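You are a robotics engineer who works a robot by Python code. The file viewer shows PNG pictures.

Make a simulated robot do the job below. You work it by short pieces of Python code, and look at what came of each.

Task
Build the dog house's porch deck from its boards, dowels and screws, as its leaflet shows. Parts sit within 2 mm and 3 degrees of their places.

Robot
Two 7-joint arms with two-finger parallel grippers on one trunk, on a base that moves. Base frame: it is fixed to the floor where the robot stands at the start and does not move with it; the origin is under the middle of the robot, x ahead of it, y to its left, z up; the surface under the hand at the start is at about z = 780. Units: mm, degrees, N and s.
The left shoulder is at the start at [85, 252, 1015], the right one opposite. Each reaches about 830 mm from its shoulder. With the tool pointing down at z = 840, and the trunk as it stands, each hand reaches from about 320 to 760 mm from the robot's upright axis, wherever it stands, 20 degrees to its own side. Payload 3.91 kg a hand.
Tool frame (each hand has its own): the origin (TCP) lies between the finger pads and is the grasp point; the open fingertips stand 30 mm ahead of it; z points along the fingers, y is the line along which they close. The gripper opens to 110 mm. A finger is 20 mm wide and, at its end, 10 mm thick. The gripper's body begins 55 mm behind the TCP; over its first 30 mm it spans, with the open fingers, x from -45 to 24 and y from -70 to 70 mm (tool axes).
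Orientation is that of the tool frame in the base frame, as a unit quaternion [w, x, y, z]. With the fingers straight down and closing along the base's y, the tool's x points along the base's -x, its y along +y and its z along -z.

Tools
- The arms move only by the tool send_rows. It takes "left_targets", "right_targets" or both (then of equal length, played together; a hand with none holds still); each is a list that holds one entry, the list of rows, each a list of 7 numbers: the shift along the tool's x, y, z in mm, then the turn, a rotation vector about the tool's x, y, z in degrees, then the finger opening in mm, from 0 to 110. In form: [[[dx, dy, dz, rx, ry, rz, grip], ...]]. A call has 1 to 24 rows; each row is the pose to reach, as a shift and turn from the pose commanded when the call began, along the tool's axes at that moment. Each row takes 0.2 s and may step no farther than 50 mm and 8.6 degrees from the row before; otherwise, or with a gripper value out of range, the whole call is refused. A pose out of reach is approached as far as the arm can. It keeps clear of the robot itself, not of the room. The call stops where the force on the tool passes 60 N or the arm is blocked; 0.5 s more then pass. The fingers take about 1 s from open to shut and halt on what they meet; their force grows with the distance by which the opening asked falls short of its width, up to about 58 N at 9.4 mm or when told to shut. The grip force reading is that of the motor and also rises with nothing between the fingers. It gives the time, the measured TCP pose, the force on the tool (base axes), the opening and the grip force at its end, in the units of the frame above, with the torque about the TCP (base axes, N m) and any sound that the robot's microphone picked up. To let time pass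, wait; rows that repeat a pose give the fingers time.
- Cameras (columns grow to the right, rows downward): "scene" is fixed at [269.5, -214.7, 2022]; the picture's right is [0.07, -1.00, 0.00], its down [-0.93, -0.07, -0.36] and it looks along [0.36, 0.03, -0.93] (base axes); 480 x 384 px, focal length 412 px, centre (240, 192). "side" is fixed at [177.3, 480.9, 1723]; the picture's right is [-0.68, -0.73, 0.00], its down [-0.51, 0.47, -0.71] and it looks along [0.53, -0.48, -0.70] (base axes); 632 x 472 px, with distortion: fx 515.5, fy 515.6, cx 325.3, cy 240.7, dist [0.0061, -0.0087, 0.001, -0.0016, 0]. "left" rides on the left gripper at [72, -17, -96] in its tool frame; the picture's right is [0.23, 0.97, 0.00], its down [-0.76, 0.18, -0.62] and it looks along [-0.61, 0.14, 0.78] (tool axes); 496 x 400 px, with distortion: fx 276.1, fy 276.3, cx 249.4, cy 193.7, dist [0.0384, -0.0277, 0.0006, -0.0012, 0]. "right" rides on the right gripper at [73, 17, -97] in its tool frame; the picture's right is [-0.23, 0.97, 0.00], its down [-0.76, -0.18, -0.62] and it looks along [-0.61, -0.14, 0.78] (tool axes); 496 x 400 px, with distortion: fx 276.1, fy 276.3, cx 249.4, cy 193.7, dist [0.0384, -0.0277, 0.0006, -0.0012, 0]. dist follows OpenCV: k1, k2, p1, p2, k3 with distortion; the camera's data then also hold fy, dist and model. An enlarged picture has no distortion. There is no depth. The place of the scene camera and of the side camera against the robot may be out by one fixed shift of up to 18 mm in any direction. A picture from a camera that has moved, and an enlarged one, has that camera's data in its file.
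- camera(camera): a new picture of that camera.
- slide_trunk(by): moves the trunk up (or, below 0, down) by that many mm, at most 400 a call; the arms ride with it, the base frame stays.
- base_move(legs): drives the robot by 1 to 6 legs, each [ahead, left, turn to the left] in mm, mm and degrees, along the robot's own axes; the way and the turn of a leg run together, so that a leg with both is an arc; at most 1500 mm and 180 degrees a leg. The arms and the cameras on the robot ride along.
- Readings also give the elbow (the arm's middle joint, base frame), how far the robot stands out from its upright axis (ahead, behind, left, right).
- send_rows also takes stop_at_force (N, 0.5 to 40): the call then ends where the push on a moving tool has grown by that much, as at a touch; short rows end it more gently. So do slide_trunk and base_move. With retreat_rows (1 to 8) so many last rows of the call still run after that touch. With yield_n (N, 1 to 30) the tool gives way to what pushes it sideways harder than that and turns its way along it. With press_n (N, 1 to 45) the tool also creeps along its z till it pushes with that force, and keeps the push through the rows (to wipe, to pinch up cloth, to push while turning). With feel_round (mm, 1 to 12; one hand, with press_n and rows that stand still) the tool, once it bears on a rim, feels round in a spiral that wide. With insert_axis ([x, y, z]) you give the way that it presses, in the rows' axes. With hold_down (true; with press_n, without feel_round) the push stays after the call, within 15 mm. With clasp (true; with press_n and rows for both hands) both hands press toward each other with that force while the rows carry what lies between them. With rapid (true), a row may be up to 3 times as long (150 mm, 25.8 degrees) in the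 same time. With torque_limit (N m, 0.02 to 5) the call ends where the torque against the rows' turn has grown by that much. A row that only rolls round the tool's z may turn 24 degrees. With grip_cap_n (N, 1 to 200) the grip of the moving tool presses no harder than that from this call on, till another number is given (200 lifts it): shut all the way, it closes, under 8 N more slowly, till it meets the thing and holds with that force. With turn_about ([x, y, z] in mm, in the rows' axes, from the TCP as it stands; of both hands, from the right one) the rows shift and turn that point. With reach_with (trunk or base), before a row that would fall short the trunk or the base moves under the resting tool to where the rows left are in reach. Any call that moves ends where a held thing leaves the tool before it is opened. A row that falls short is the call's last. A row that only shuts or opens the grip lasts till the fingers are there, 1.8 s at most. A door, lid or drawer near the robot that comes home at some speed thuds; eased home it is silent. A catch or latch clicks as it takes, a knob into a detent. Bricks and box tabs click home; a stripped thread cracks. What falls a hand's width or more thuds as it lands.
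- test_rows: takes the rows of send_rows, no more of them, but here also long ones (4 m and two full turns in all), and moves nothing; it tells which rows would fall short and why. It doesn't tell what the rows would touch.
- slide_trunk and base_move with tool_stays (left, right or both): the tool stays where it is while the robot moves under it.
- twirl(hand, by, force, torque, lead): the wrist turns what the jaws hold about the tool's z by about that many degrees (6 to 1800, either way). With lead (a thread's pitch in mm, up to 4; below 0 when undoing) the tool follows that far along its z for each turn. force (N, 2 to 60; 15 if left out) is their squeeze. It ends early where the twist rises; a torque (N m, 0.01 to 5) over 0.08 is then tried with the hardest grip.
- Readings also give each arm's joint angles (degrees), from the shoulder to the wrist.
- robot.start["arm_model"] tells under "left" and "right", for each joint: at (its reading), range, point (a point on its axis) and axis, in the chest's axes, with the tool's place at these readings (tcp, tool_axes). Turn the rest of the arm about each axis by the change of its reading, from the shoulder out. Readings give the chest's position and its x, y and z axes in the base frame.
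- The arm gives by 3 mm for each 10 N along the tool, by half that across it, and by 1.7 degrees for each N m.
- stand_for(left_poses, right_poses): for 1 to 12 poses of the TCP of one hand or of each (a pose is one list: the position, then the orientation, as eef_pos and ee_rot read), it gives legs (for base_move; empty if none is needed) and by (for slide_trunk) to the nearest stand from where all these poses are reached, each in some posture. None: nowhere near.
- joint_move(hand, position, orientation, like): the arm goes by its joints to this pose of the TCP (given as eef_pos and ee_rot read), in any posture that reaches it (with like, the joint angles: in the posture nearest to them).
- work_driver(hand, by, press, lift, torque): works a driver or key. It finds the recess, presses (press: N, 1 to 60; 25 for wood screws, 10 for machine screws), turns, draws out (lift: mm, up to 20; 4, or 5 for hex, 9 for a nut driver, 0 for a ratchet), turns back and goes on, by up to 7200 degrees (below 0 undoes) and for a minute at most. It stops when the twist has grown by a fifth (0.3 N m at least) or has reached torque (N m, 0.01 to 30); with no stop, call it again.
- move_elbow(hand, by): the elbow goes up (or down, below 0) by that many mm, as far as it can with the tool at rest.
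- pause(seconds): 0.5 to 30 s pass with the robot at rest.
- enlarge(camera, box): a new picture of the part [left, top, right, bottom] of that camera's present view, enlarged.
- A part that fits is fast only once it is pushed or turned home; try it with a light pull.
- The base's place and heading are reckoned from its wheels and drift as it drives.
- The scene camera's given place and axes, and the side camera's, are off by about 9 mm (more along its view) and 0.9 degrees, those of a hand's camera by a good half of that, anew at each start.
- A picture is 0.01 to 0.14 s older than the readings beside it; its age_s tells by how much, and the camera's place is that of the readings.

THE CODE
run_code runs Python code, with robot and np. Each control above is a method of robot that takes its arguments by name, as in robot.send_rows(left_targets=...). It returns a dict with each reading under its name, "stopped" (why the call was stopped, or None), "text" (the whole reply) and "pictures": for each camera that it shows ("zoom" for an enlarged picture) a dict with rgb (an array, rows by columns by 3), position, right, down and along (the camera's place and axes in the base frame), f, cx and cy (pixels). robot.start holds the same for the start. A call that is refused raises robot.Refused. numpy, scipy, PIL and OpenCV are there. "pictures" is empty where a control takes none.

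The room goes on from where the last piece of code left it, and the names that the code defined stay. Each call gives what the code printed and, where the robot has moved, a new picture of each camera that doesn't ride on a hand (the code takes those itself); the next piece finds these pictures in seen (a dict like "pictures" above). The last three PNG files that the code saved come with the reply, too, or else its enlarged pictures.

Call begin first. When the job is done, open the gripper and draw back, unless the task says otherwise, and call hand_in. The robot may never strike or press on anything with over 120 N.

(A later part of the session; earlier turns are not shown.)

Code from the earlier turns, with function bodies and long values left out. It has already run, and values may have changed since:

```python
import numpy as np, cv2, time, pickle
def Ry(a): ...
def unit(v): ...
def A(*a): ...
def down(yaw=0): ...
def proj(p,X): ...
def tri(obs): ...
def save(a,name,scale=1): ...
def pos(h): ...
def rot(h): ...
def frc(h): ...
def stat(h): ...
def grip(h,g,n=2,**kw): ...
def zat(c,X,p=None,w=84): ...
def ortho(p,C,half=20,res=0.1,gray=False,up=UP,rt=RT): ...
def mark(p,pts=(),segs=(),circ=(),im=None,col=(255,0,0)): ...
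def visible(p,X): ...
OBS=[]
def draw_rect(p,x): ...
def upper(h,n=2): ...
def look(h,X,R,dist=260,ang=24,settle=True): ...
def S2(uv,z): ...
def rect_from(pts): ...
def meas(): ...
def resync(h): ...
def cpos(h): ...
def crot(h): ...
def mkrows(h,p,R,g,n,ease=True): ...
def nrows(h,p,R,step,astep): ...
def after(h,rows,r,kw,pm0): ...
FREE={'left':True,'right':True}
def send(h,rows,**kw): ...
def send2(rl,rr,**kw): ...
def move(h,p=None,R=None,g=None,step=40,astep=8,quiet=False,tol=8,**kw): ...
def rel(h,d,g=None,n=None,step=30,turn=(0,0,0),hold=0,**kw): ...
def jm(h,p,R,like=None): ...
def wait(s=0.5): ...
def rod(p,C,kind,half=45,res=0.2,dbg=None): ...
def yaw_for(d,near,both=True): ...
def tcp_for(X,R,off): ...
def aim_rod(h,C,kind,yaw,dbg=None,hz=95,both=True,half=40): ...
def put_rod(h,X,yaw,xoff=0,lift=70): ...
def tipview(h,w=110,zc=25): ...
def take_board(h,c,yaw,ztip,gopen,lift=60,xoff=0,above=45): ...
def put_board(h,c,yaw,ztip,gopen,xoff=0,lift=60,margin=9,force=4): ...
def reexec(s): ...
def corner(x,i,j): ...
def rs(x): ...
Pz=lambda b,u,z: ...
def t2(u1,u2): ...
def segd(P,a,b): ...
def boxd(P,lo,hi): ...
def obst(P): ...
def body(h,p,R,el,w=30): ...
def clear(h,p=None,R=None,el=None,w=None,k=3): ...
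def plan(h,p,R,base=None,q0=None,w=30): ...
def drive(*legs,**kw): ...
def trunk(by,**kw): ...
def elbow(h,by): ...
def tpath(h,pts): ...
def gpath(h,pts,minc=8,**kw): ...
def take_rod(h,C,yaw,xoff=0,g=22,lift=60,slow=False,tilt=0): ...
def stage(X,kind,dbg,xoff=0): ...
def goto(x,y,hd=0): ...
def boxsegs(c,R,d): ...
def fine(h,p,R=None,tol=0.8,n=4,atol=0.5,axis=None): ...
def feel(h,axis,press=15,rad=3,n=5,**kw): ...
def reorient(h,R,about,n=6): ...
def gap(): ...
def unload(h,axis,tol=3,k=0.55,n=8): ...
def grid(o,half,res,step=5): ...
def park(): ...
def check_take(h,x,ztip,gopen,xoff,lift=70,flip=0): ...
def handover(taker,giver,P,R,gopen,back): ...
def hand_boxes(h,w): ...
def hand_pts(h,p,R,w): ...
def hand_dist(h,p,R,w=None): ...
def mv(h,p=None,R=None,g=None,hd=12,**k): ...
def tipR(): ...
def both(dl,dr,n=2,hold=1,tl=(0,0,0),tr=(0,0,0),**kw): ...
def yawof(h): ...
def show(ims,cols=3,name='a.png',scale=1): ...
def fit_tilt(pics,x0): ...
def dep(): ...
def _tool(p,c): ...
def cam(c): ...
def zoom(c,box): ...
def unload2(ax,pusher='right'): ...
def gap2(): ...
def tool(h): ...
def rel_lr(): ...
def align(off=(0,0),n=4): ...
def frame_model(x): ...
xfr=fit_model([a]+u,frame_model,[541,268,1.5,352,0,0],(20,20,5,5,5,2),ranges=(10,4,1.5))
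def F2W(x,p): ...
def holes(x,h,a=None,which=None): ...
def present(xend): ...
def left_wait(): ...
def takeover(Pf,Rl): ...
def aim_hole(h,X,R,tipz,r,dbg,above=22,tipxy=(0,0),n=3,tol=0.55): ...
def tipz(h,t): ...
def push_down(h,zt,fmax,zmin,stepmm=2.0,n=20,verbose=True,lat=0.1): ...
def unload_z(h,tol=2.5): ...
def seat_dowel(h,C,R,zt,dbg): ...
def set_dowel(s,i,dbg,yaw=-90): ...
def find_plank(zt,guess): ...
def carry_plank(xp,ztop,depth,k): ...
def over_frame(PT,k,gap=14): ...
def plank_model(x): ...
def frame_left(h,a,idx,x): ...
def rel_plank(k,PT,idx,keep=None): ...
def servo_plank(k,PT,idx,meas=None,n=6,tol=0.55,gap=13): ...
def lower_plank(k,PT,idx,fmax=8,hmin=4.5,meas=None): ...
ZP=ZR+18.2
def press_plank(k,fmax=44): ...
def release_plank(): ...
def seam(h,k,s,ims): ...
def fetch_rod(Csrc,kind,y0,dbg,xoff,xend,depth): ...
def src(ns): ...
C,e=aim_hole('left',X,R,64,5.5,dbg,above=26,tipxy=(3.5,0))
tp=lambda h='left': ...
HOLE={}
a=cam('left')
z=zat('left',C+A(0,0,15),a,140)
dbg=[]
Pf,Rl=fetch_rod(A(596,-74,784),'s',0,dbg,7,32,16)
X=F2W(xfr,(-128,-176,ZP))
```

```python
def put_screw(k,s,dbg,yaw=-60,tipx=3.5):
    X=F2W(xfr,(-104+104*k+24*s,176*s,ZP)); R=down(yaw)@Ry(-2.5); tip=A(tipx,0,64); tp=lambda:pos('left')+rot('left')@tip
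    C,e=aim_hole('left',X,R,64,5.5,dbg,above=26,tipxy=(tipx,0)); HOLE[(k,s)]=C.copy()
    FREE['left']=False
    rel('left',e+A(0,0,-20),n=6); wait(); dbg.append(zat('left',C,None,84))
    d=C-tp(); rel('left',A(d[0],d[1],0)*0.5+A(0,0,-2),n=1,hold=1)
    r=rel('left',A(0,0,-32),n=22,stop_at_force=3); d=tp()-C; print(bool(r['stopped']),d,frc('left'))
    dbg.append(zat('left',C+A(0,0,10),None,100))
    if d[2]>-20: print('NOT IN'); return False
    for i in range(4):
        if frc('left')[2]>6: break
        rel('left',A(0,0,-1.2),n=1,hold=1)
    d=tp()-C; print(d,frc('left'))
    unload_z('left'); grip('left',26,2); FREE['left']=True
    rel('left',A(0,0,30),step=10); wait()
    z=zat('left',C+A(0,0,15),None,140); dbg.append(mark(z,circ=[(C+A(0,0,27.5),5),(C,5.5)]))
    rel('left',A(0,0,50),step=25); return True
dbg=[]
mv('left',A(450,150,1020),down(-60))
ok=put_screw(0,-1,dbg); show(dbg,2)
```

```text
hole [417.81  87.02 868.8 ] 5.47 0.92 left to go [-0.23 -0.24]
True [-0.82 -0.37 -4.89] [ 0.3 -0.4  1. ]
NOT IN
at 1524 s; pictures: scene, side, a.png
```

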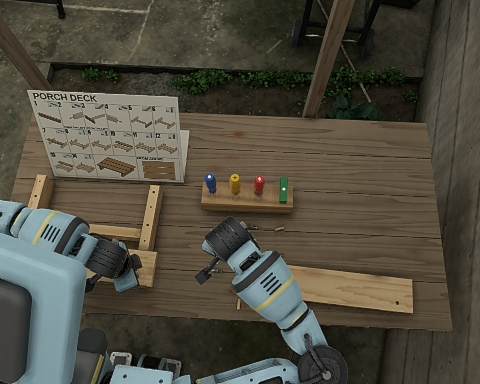

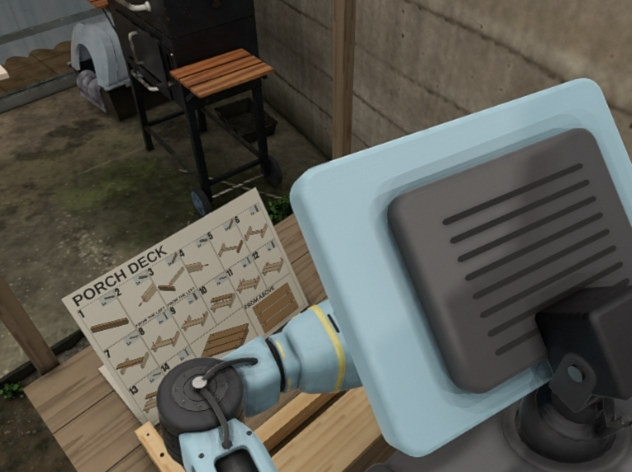

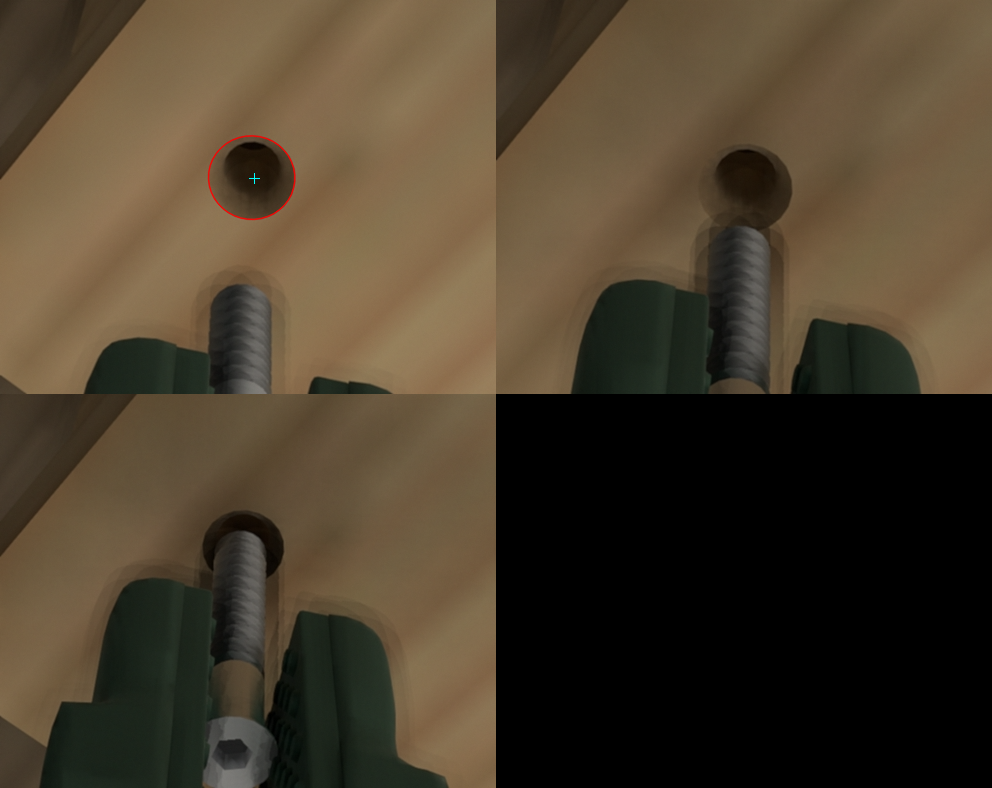

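```python
tip=A(3.5,0,64); C=HOLE[(0,-1)]
R=crot('left'); dd=R[:,0]*1.4+R[:,1]*0.4; dd[2]=0.3
rel('left',dd,n=1,hold=1); print(tp()-C,frc('left'))
r=rel('left',A(0,0,-21),n=16,stop_at_force=3); d=tp()-C; print(bool(r['stopped']),d,frc('left'))
show([zat('left',C+A(0,0,10),None,100)])
```

```text
[ 0.55  0.88 -4.49] [0.6 0.5 0.5]
True [ -0.65   0.68 -20.89] [ 0.2 -0.7  0.3]
at 1529 s; pictures: scene, side, a.png
```

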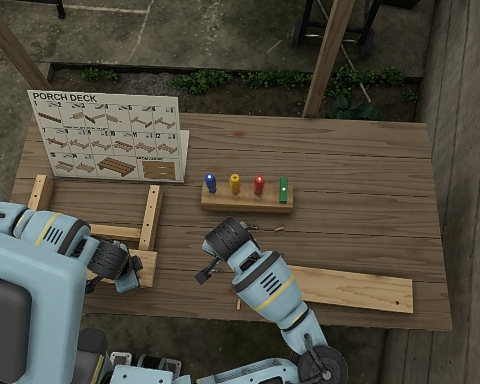

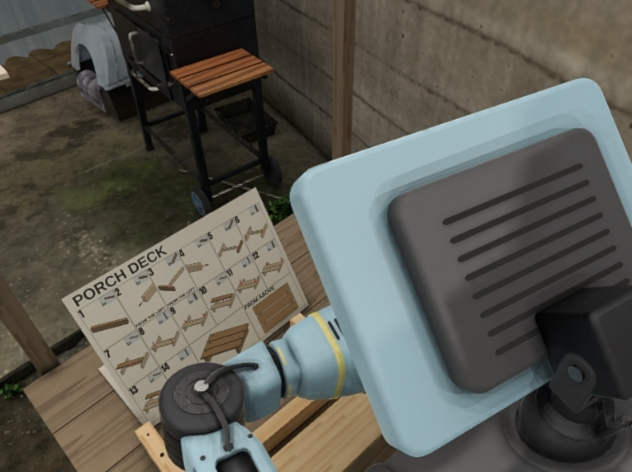

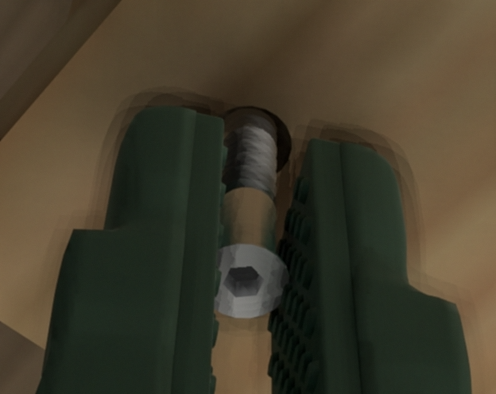

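```python
def finish_screw(k,s,dbg):
    C=HOLE[(k,s)]; tip=A(3,0,64)
    for i in range(6):
        if frc('left')[2]>6: break
        rel('left',A(0,0,-1.2),n=1,hold=1); print(pos('left')+rot('left')@tip-C,frc('left'))
    unload_z('left'); grip('left',26,2); FREE['left']=True
    rel('left',A(0,0,30),step=10); wait()
    z=zat('left',C+A(0,0,15),None,140); dbg.append(mark(z,circ=[(C+A(0,0,27.5),5),(C,5.5)]))
    rel('left',A(0,0,50),step=25)
dbg=[]; finish_screw(0,-1,dbg)
left_wait()
# view of the rack from the front, low
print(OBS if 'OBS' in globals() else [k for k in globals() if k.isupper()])
show(dbg)
```

```text
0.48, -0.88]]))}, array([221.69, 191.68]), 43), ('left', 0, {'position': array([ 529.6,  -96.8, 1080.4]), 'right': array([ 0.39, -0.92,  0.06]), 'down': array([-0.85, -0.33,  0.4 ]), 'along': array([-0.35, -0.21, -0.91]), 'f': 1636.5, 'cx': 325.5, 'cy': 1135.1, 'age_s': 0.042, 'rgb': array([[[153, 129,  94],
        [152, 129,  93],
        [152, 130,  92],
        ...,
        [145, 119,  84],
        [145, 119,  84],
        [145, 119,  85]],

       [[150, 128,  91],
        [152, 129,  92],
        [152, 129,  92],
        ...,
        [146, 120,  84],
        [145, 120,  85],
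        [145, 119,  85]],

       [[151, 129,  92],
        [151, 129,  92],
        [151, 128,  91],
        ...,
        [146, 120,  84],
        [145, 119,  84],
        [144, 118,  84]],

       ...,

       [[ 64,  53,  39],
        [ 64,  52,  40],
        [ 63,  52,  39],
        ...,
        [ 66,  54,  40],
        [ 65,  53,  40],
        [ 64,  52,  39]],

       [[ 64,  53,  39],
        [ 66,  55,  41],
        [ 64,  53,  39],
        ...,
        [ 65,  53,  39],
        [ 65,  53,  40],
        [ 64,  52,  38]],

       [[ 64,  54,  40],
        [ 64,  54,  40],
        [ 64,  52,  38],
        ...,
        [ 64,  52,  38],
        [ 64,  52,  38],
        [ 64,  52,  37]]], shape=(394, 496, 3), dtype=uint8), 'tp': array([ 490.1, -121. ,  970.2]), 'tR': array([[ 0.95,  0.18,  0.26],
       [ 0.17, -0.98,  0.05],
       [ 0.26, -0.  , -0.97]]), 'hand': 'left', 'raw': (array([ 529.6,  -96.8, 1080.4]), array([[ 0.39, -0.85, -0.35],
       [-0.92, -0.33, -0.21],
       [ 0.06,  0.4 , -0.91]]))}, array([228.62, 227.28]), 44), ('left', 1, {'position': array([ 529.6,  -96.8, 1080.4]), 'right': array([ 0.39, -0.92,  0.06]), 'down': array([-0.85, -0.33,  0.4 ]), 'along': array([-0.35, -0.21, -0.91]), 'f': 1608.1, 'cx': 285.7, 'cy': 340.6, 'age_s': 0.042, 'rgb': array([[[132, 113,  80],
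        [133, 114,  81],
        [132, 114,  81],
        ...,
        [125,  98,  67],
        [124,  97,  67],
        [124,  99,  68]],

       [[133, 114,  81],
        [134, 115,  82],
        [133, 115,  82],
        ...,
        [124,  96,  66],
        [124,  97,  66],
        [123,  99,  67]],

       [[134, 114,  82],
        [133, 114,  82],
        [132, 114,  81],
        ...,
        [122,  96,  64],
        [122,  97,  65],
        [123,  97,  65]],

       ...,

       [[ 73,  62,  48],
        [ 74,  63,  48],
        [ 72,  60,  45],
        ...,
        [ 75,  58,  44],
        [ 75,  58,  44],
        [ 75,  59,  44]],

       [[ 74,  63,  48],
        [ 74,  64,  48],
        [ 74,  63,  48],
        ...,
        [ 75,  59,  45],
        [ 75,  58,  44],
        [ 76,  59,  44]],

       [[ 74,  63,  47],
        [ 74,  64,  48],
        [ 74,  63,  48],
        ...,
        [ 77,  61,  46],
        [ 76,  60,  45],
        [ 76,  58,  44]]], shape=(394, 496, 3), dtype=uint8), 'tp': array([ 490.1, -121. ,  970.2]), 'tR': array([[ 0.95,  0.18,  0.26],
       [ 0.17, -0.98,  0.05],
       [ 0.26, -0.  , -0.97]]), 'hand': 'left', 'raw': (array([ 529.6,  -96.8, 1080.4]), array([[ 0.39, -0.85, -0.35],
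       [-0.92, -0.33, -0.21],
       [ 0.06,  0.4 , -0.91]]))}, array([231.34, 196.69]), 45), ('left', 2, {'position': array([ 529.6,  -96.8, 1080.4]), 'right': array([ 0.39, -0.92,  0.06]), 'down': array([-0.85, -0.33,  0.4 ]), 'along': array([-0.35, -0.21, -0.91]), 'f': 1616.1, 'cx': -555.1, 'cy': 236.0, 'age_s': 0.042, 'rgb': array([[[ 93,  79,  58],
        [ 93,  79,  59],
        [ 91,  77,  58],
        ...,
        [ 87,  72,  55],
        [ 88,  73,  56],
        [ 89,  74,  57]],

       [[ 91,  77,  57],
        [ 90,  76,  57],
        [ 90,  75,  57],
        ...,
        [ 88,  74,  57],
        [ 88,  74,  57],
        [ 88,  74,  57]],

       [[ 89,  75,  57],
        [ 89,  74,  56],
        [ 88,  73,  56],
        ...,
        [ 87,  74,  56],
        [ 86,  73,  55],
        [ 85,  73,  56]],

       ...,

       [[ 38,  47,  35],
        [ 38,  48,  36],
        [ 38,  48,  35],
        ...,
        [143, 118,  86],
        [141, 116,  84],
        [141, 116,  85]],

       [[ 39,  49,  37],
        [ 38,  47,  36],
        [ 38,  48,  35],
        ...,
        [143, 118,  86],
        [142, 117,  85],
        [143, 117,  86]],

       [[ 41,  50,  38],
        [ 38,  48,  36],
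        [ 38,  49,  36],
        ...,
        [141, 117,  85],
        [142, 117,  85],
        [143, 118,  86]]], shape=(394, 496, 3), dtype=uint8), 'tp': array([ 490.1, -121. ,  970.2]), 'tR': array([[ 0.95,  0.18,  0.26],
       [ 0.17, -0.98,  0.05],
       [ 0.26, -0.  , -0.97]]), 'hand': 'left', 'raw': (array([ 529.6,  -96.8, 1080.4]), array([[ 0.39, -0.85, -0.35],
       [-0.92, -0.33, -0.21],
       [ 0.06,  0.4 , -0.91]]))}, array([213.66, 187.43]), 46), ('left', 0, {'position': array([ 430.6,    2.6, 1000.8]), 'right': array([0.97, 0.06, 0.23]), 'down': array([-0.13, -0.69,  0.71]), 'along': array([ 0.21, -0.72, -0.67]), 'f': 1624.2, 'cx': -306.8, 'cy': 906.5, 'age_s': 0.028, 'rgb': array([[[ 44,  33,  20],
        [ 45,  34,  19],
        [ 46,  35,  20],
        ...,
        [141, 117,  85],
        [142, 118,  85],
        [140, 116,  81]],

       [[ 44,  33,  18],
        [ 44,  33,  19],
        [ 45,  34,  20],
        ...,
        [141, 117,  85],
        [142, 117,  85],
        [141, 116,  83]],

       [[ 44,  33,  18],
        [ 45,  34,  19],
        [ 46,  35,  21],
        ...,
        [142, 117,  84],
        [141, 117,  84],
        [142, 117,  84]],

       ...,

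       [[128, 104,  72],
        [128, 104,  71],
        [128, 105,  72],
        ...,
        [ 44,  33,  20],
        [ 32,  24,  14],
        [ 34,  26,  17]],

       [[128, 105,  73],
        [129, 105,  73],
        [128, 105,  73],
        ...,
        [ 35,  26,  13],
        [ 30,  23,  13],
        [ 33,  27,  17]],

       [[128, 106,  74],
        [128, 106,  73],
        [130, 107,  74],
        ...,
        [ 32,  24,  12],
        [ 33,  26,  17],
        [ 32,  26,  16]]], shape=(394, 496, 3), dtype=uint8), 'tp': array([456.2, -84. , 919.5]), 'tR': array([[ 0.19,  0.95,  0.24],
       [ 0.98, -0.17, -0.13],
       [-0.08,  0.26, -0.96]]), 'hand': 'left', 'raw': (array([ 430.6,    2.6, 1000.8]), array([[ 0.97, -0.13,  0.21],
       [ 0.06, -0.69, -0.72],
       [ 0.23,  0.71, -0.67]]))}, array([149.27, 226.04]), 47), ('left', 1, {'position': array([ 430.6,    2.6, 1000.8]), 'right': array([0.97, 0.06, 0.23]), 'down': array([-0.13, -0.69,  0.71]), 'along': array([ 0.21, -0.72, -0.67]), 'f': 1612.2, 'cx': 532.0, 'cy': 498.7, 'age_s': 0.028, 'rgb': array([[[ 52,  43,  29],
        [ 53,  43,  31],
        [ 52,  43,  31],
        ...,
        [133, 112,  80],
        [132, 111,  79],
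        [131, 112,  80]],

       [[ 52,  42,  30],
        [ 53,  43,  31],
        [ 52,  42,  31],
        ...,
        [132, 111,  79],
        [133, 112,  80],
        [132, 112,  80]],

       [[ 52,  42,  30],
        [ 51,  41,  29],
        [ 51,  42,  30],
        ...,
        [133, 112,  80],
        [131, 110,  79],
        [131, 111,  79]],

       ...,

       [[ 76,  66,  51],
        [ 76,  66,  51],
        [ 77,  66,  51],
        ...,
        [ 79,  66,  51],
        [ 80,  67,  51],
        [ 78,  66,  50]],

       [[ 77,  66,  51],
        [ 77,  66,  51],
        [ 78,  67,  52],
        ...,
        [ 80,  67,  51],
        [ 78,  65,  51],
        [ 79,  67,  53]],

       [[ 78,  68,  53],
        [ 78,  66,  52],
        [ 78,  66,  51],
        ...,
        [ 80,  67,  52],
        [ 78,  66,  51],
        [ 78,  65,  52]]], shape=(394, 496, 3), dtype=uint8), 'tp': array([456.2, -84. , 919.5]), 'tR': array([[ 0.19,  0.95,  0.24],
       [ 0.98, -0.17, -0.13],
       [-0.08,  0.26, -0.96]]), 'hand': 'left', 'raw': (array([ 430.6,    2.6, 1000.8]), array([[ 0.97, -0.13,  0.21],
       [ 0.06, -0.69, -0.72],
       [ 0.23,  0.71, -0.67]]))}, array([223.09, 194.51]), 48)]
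at 1538 s; pictures: scene, side, a.png
```

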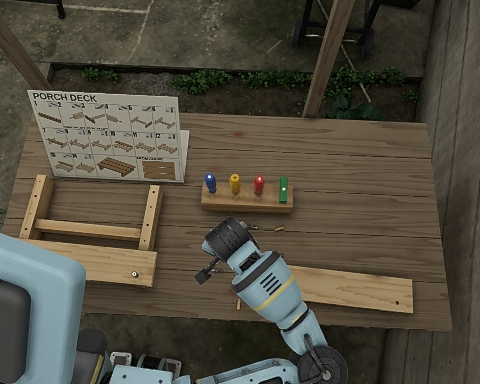

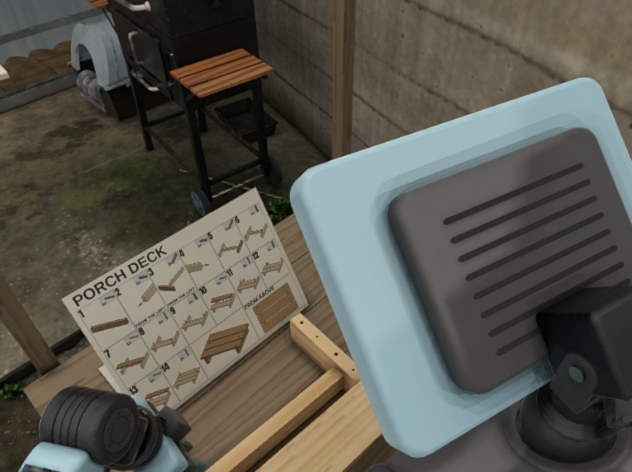

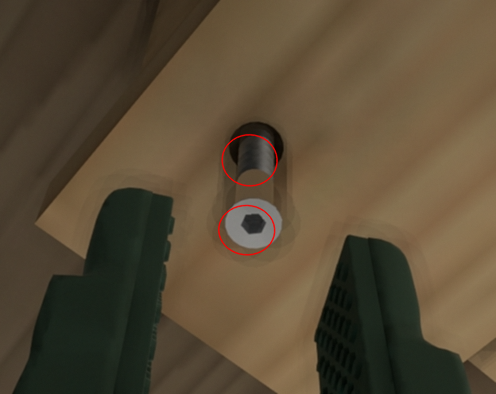

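```python
mv('right',A(470,-190,1020),down(0))
Rv=down(0)@Ry(-0)
look('right',A(700,-200,880),down(0)@Ry(-25),330,ang=24); stat('right'); print(clear('right'))
a=cam('right'); ims=[a['rgb']]
for y in(-92,-160,-226,-296):
    X=A(700,y,890)
    if visible(a,X): ims.append(zat('right',X,a,170)['rgb']*1.3)
ims=[np.rot90(i,2) for i in ims]
show(ims,3)
s=robot.enlarge(camera='scene',box=[25,85,190,190])['pictures']['zoom']; save(s['rgb'],'b.png',2)
```

```text
right p [ 557.3 -184.1 1036.3] z [0.424, -0.003, -0.906] y [-0.001, 1.0, -0.004] F [ 0.1  0.1 -0.5] T [0.02, -0.01, -0.01] w 26.3 g 0.0 q [85.1, 73.4, -51.9, 121.5, 71.6, -85.6, 43.7] elb [246.8, -378.1, 1135.0]
[(129, 'yellow', 'hand'), (131, 'red', 'hand'), (139, 'blue', 'hand')]
at 1541 s; pictures: scene, side, a.png, b.png
```

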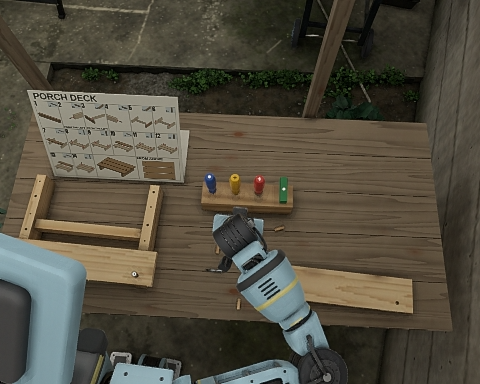

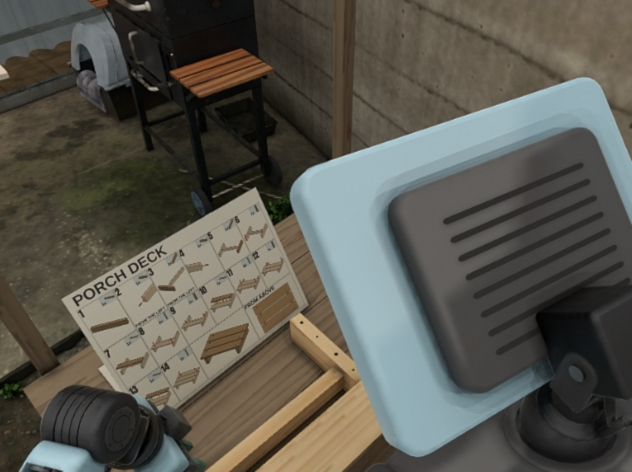

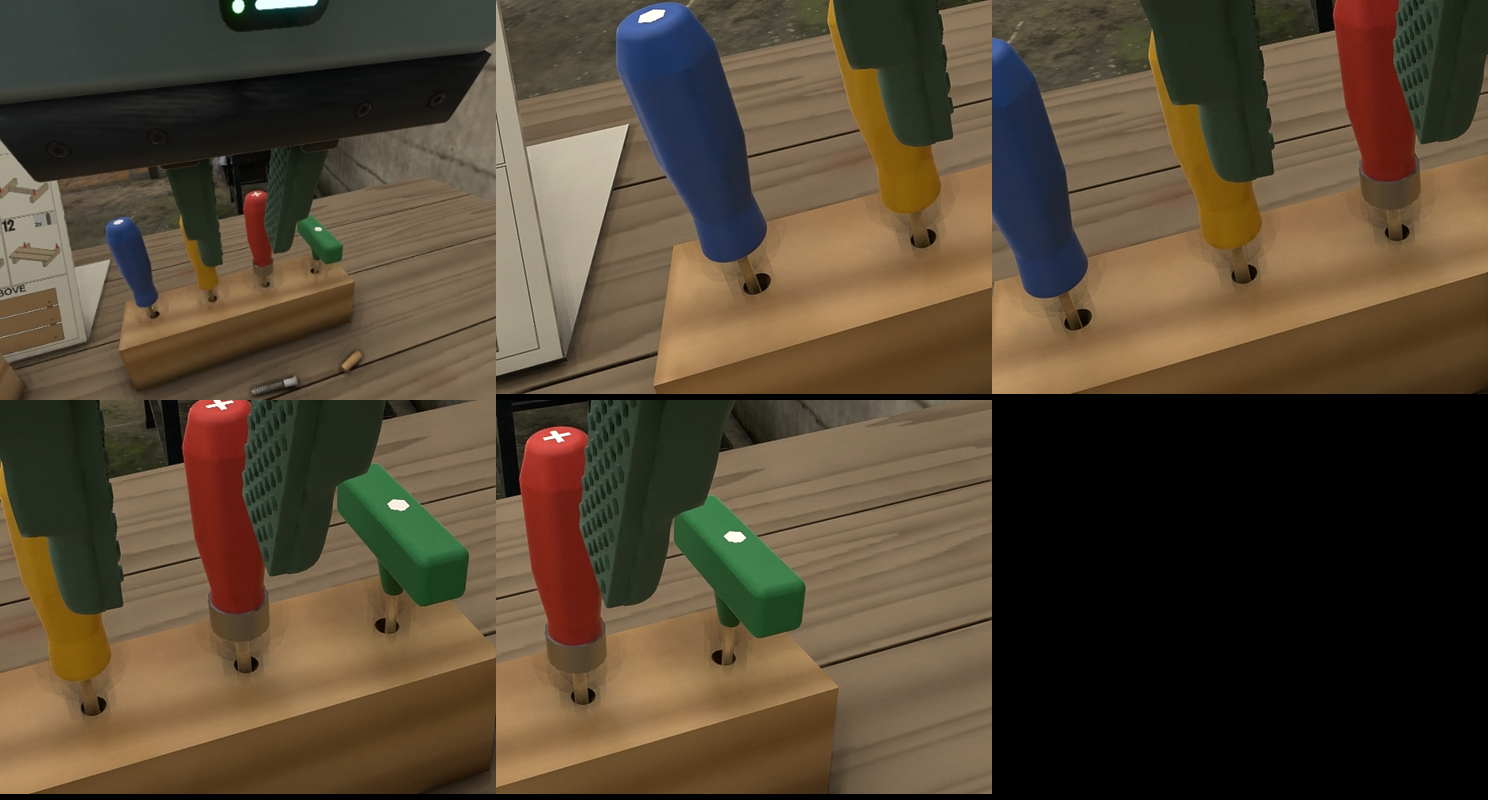

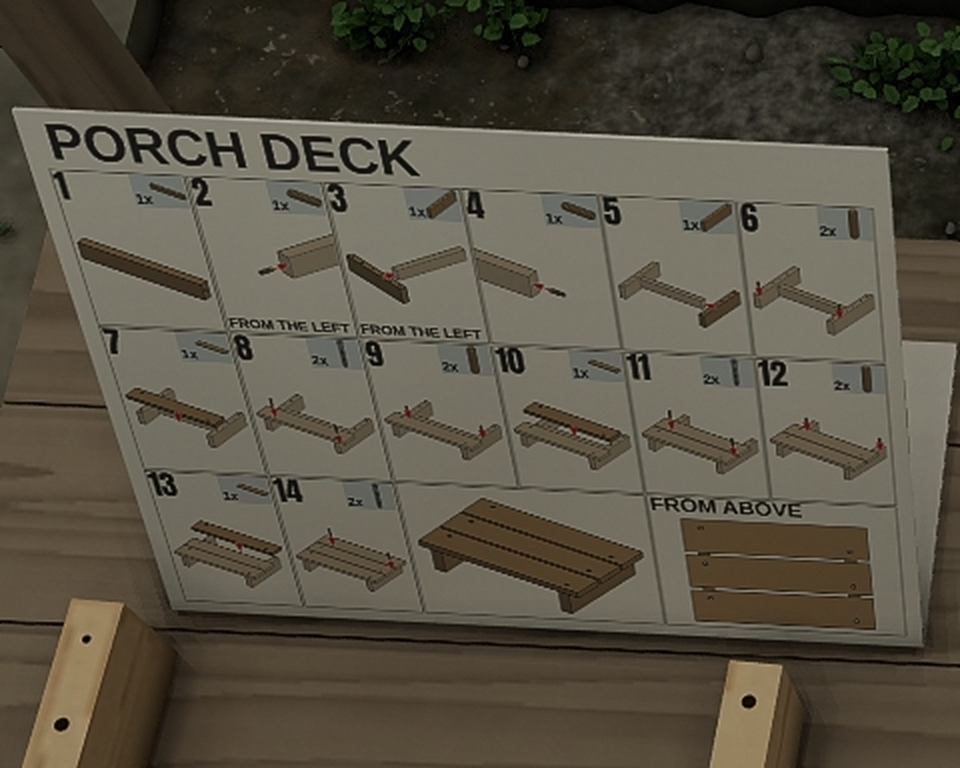

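```python
ims=[]; P1={}
a=cam('right')
for nm,X in(('blue',A(698,-92.5,856)),('green',A(707,-295.6,860))):
    z=zat('right',X,a,84); P1[nm]=z
    o=ortho(z,X,20,0.1,up=A(0,0,1.),rt=A(0,-1.,0)); ims.append(grid(o*1.3,20,0.1,5))
show(ims,2,scale=2)
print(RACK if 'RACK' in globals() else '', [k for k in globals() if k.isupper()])
```

```text
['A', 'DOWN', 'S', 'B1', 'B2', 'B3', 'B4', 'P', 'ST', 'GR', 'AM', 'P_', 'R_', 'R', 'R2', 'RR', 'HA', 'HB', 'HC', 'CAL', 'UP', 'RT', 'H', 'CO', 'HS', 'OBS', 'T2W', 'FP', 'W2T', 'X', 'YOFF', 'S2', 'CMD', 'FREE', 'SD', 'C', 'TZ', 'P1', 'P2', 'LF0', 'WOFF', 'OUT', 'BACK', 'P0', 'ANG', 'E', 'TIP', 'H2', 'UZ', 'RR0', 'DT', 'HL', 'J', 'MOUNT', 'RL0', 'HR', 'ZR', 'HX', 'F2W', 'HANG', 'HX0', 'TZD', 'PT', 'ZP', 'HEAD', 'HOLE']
at 1541 s; pictures: a.png
```

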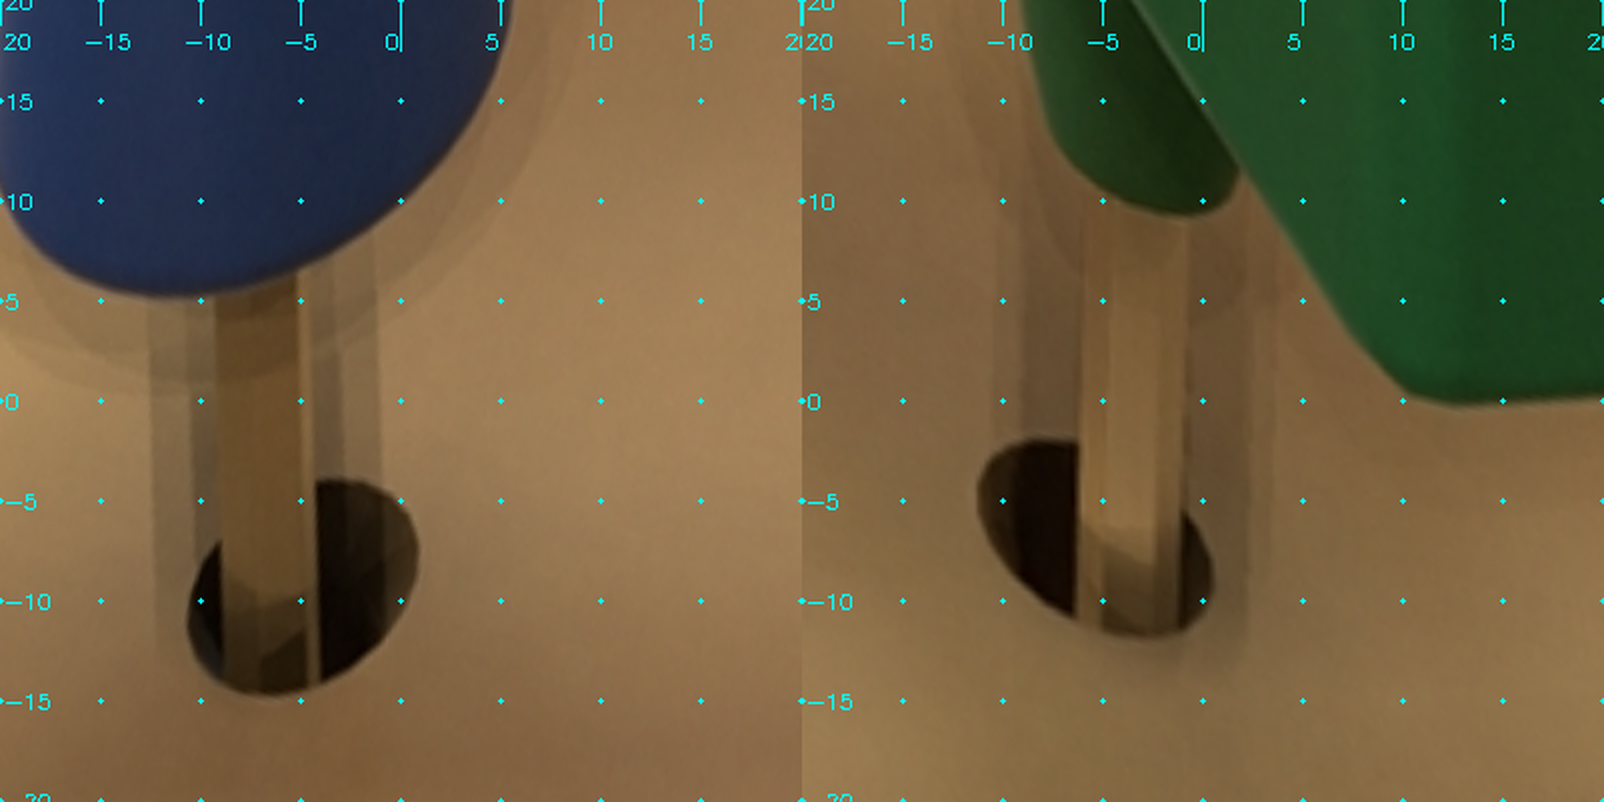

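```python
def whitemark(z,X,rad=60):
    im=z['rgb'].astype(float); m=(im.min(2)>0.62*im.max())&((im.max(2)-im.min(2))<0.22*im.max(2))
    n,lab,st,ce=cv2.connectedComponentsWithStats(m.astype(np.uint8))
    u=np.array(proj(z,X)).ravel()[:2]; c=[(np.linalg.norm(ce[i]-u),i) for i in range(1,n) if st[i,4]>150]
    if not c: return None
    d,i=min(c); return ce[i] if d<rad*3 else None
G={'blue':A(698,-88,976),'yellow':A(700,-159,976),'red':A(703,-226,976),'green':A(707,-295,916)}
obsd={k:[] for k in G}; ims=[]
def marks(keys):
    wait(); a=cam('right')
    for k in keys:
        if not visible(a,G[k]): continue
        z=zat('right',G[k],a,84); u=whitemark(z,G[k])
        im=z['rgb'].copy()
        if u is not None: obsd[k].append((z,u)); cv2.circle(im,tuple(int(v) for v in u),4,(255,0,0),-1)
        ims.append(im)
marks(['blue','red','green'])
gpath('right',[(A(600,-230,1070),down(0)@Ry(-10))],g=100); marks(['blue','red','green'])
gpath('right',[(A(690,-270,1070),down(0))]); marks(['red','green'])
gpath('right',[(A(690,-230,1070),down(-80))]); marks(['red','green'])
show(ims,5)
for k in G:
    if len(obsd[k])>1: print(k,tri(obsd[k]))
```

```text
at [ 601.7 -230.9 1071.3] elb [307.1, -347.8, 1144.1] [(116, 'yellow', 'hand'), (117, 'red', 'hand'), (132, 'blue', 'hand')]
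at [ 689.3 -274.3 1072.8] elb [396.5, -274.9, 1170.9] [(84, 'red', 'hand'), (94, 'yellow', 'hand'), (136, 'blue', 'hand')]
at [ 690.2 -229.7 1068.4] elb [398.1, -268.6, 1168.0] [(79, 'red', 'hand'), (95, 'yellow', 'hand'), (141, 'blue', 'hand')]
blue (array([712.07, -77.47, 967.32]), array([0.37, 0.37]))
red (array([ 705.21, -221.7 ,  976.01]), array([0.36, 0.64, 0.81, 0.59]))
green (array([ 707.76, -294.28,  916.1 ]), array([0.5 , 0.7 , 0.92, 0.66]))
at 1548 s; pictures: scene, side, a.png
```

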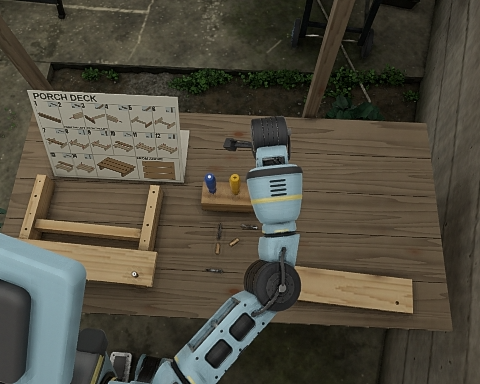

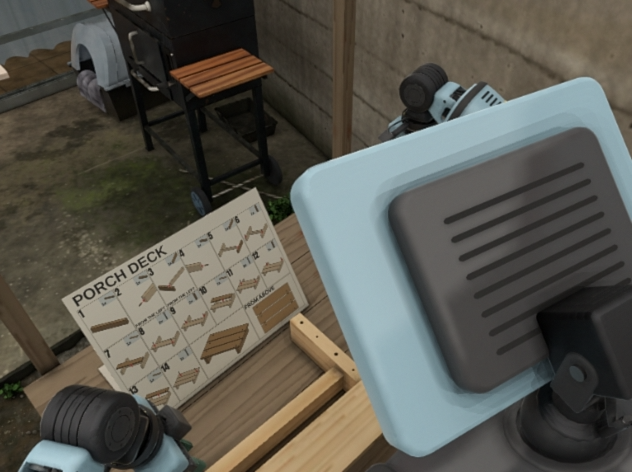

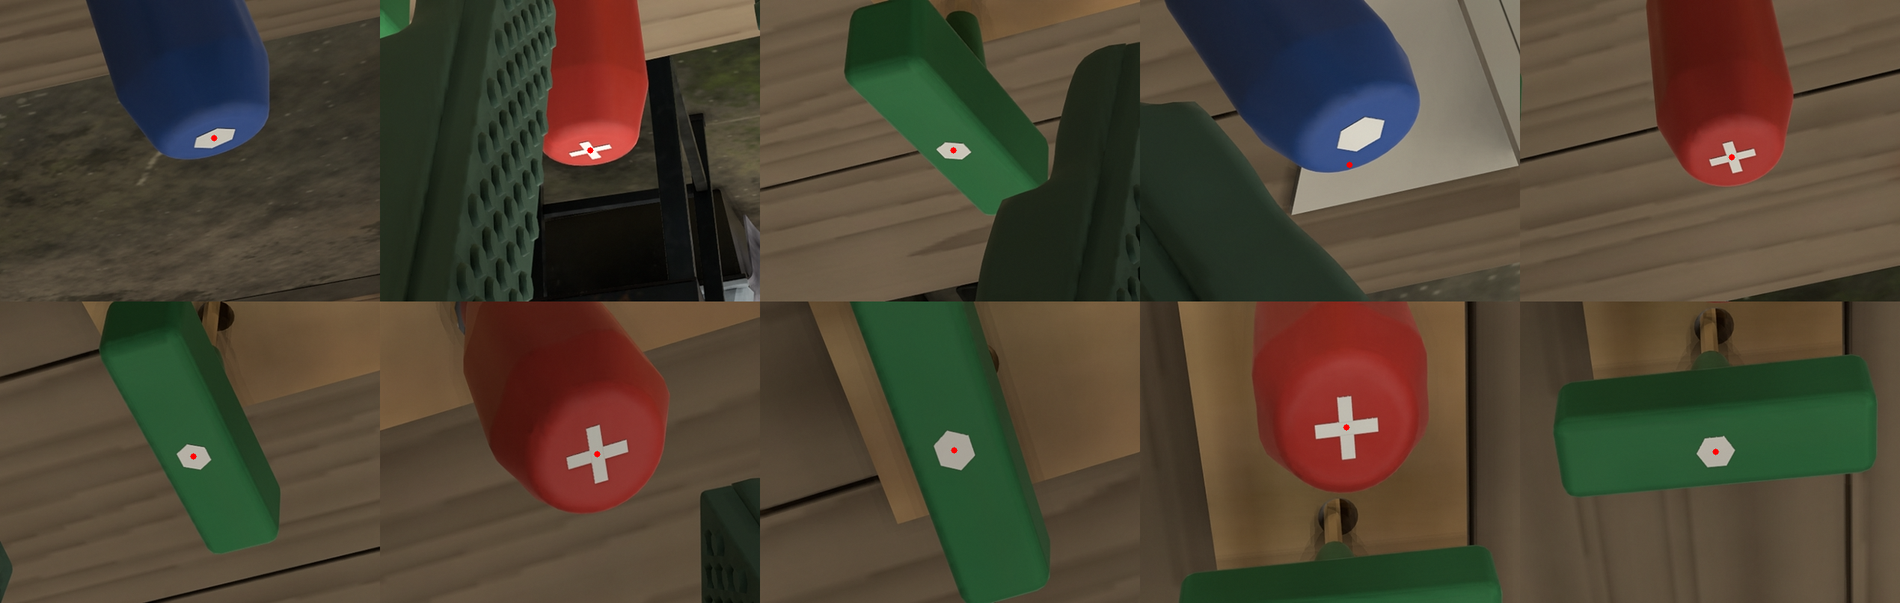

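```python
def shaft(k,Xh,ims):
    wait(); a=cam('right')
    if not visible(a,Xh): print(k,'not visible'); return
    z=zat('right',Xh,a,84); v=unit(Xh-z['position']); rt=unit(np.cross(v,A(0,0,1.))); up=np.cross(rt,v)
    o=ortho(z,Xh,10,0.05,up=up,rt=rt); ims.append(grid(np.clip(o*1.5,0,255),10,0.05,2)); print(k,np.linalg.norm(Xh-z['position']),v)
    return z
ims=[]; Hg=A(707,-292,850); Hb=A(701,-88,850)
zg1=shaft('green',Hg,ims)
gpath('right',[(A(610,-300,1060),down(0)),(A(610,-310,990),down(0)@Ry(-10))],g=100); zg2=shaft('green',Hg,ims)
gpath('right',[(A(590,-300,1060),down(0)),(A(590,-90,1060),down(0)),(A(600,-80,1000),down(0)@Ry(-10))],g=100); zb1=shaft('blue',Hb,ims)
gpath('right',[(A(600,-60,1010),down(-20)@Ry(-10))],g=100); zb2=shaft('blue',Hb,ims)
show(ims,4)
```

```text
green 354.1151463935472 [ 0.04 -0.4  -0.92]
at [ 609.3 -308.8  990.5] elb [276.4, -365.8, 1137.6] [(68, 'red', 'hand'), (78, 'T', 'hand'), (98, 'yellow', 'hand')]
green 298.56210175339703 [ 0.64  0.   -0.77]
at [602.2 -78.  999.6] elb [362.1, -307.2, 1137.6] [(70, 'blue', 'hand'), (74, 'yellow', 'hand'), (104, 'red', 'hand')]
blue 310.364816125822 [ 0.63 -0.08 -0.77]
at [ 599.9  -61.7 1008.2] elb [380.6, -287.3, 1141.3] [(78, 'blue', 'hand'), (105, 'yellow', 'hand'), (136, 'red', 'hand')]
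blue 318.2881168552722 [ 0.58 -0.23 -0.78]
at 1559 s; pictures: scene, side, a.png
```

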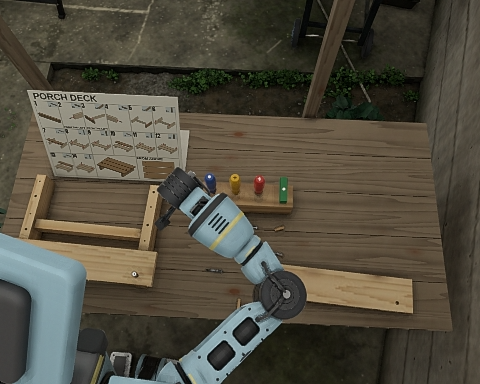

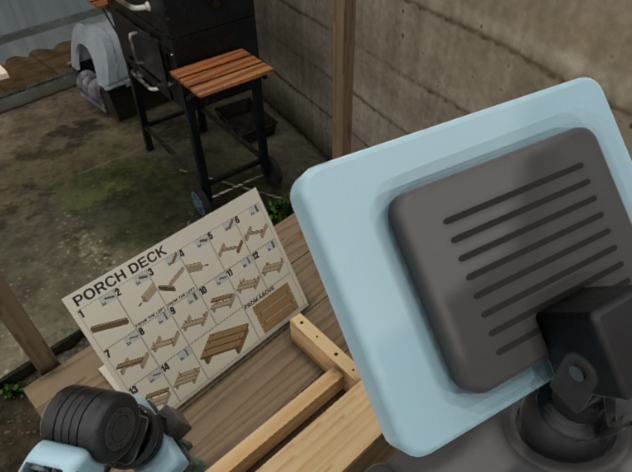

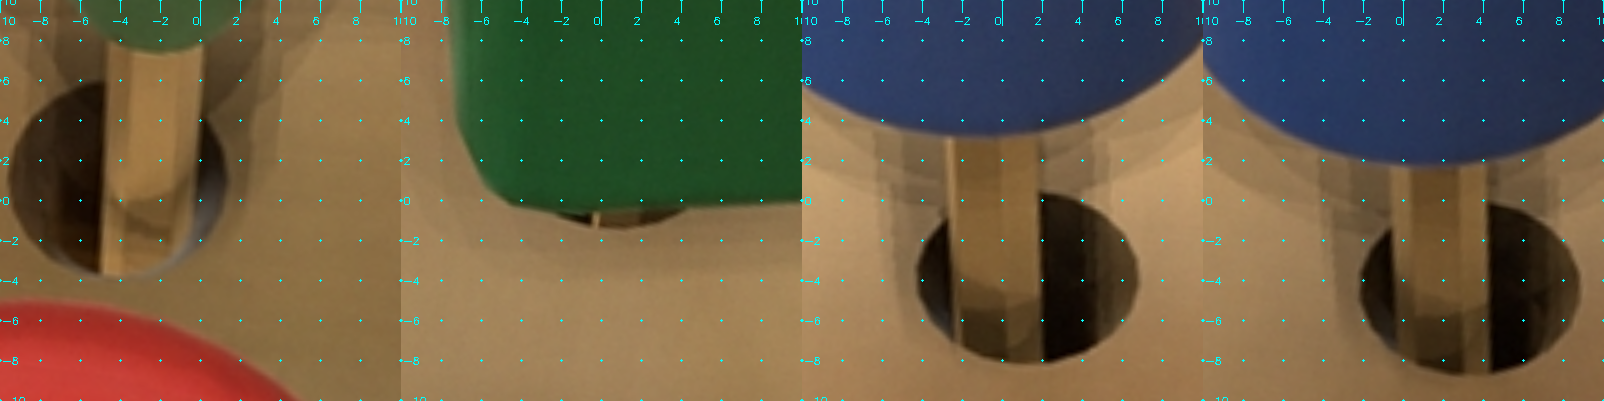

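```python
def whitemark(z,X,rad=60):
    im=z['rgb'].astype(float); b=(im[...,2]>1.35*im[...,0])&(im[...,2]>50)
    b=cv2.morphologyEx(b.astype(np.uint8),cv2.MORPH_OPEN,np.ones((3,3)))
    from scipy import ndimage as ndi
    m=ndi.binary_fill_holes(b)&(b==0)
    n,lab,st,ce=cv2.connectedComponentsWithStats(m.astype(np.uint8))
    if n<2: return None
    i=1+np.argmax(st[1:,4]); return ce[i] if st[i,4]>150 else None
G['blue']=A(699,-84,976); obsd['blue']=[]; ims=[]; full=[]
def bl():
    marks(['blue']); a=cam('right'); full.append(zat('right',A(699,-86,915),a,230) if visible(a,A(699,-86,915)) else a)
bl()
gpath('right',[(A(610,-70,1075),down(0)),(A(660,-85,1075),down(0))],g=100); bl()
gpath('right',[(A(690,-40,1075),down(-80))]); bl()
gpath('right',[(A(670,-85,1075),down(0)),(A(690,-130,1075),down(80))]); bl()
show(ims+full,4); print(tri(obsd['blue']))
```

```text
at [ 660.1  -86.6 1076.8] elb [407.4, -252.2, 1186.1] [(89, 'blue', 'hand'), (91, 'yellow', 'hand'), (112, 'red', 'hand')]
at [ 688.5  -39.1 1075. ] elb [438.0, -204.8, 1189.6] [(92, 'blue', 'hand'), (132, 'yellow', 'hand'), (140, 'leaflet', 'hand')]
at [ 690.4 -130.  1075.3] elb [413.6, -245.8, 1193.1] [(87, 'yellow', 'hand'), (89, 'blue', 'hand'), (113, 'red', 'hand')]
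(array([694.53, -83.64, 975.31]), array([1.19, 0.77, 0.68]))
at 1572 s; pictures: scene, side, a.png
```

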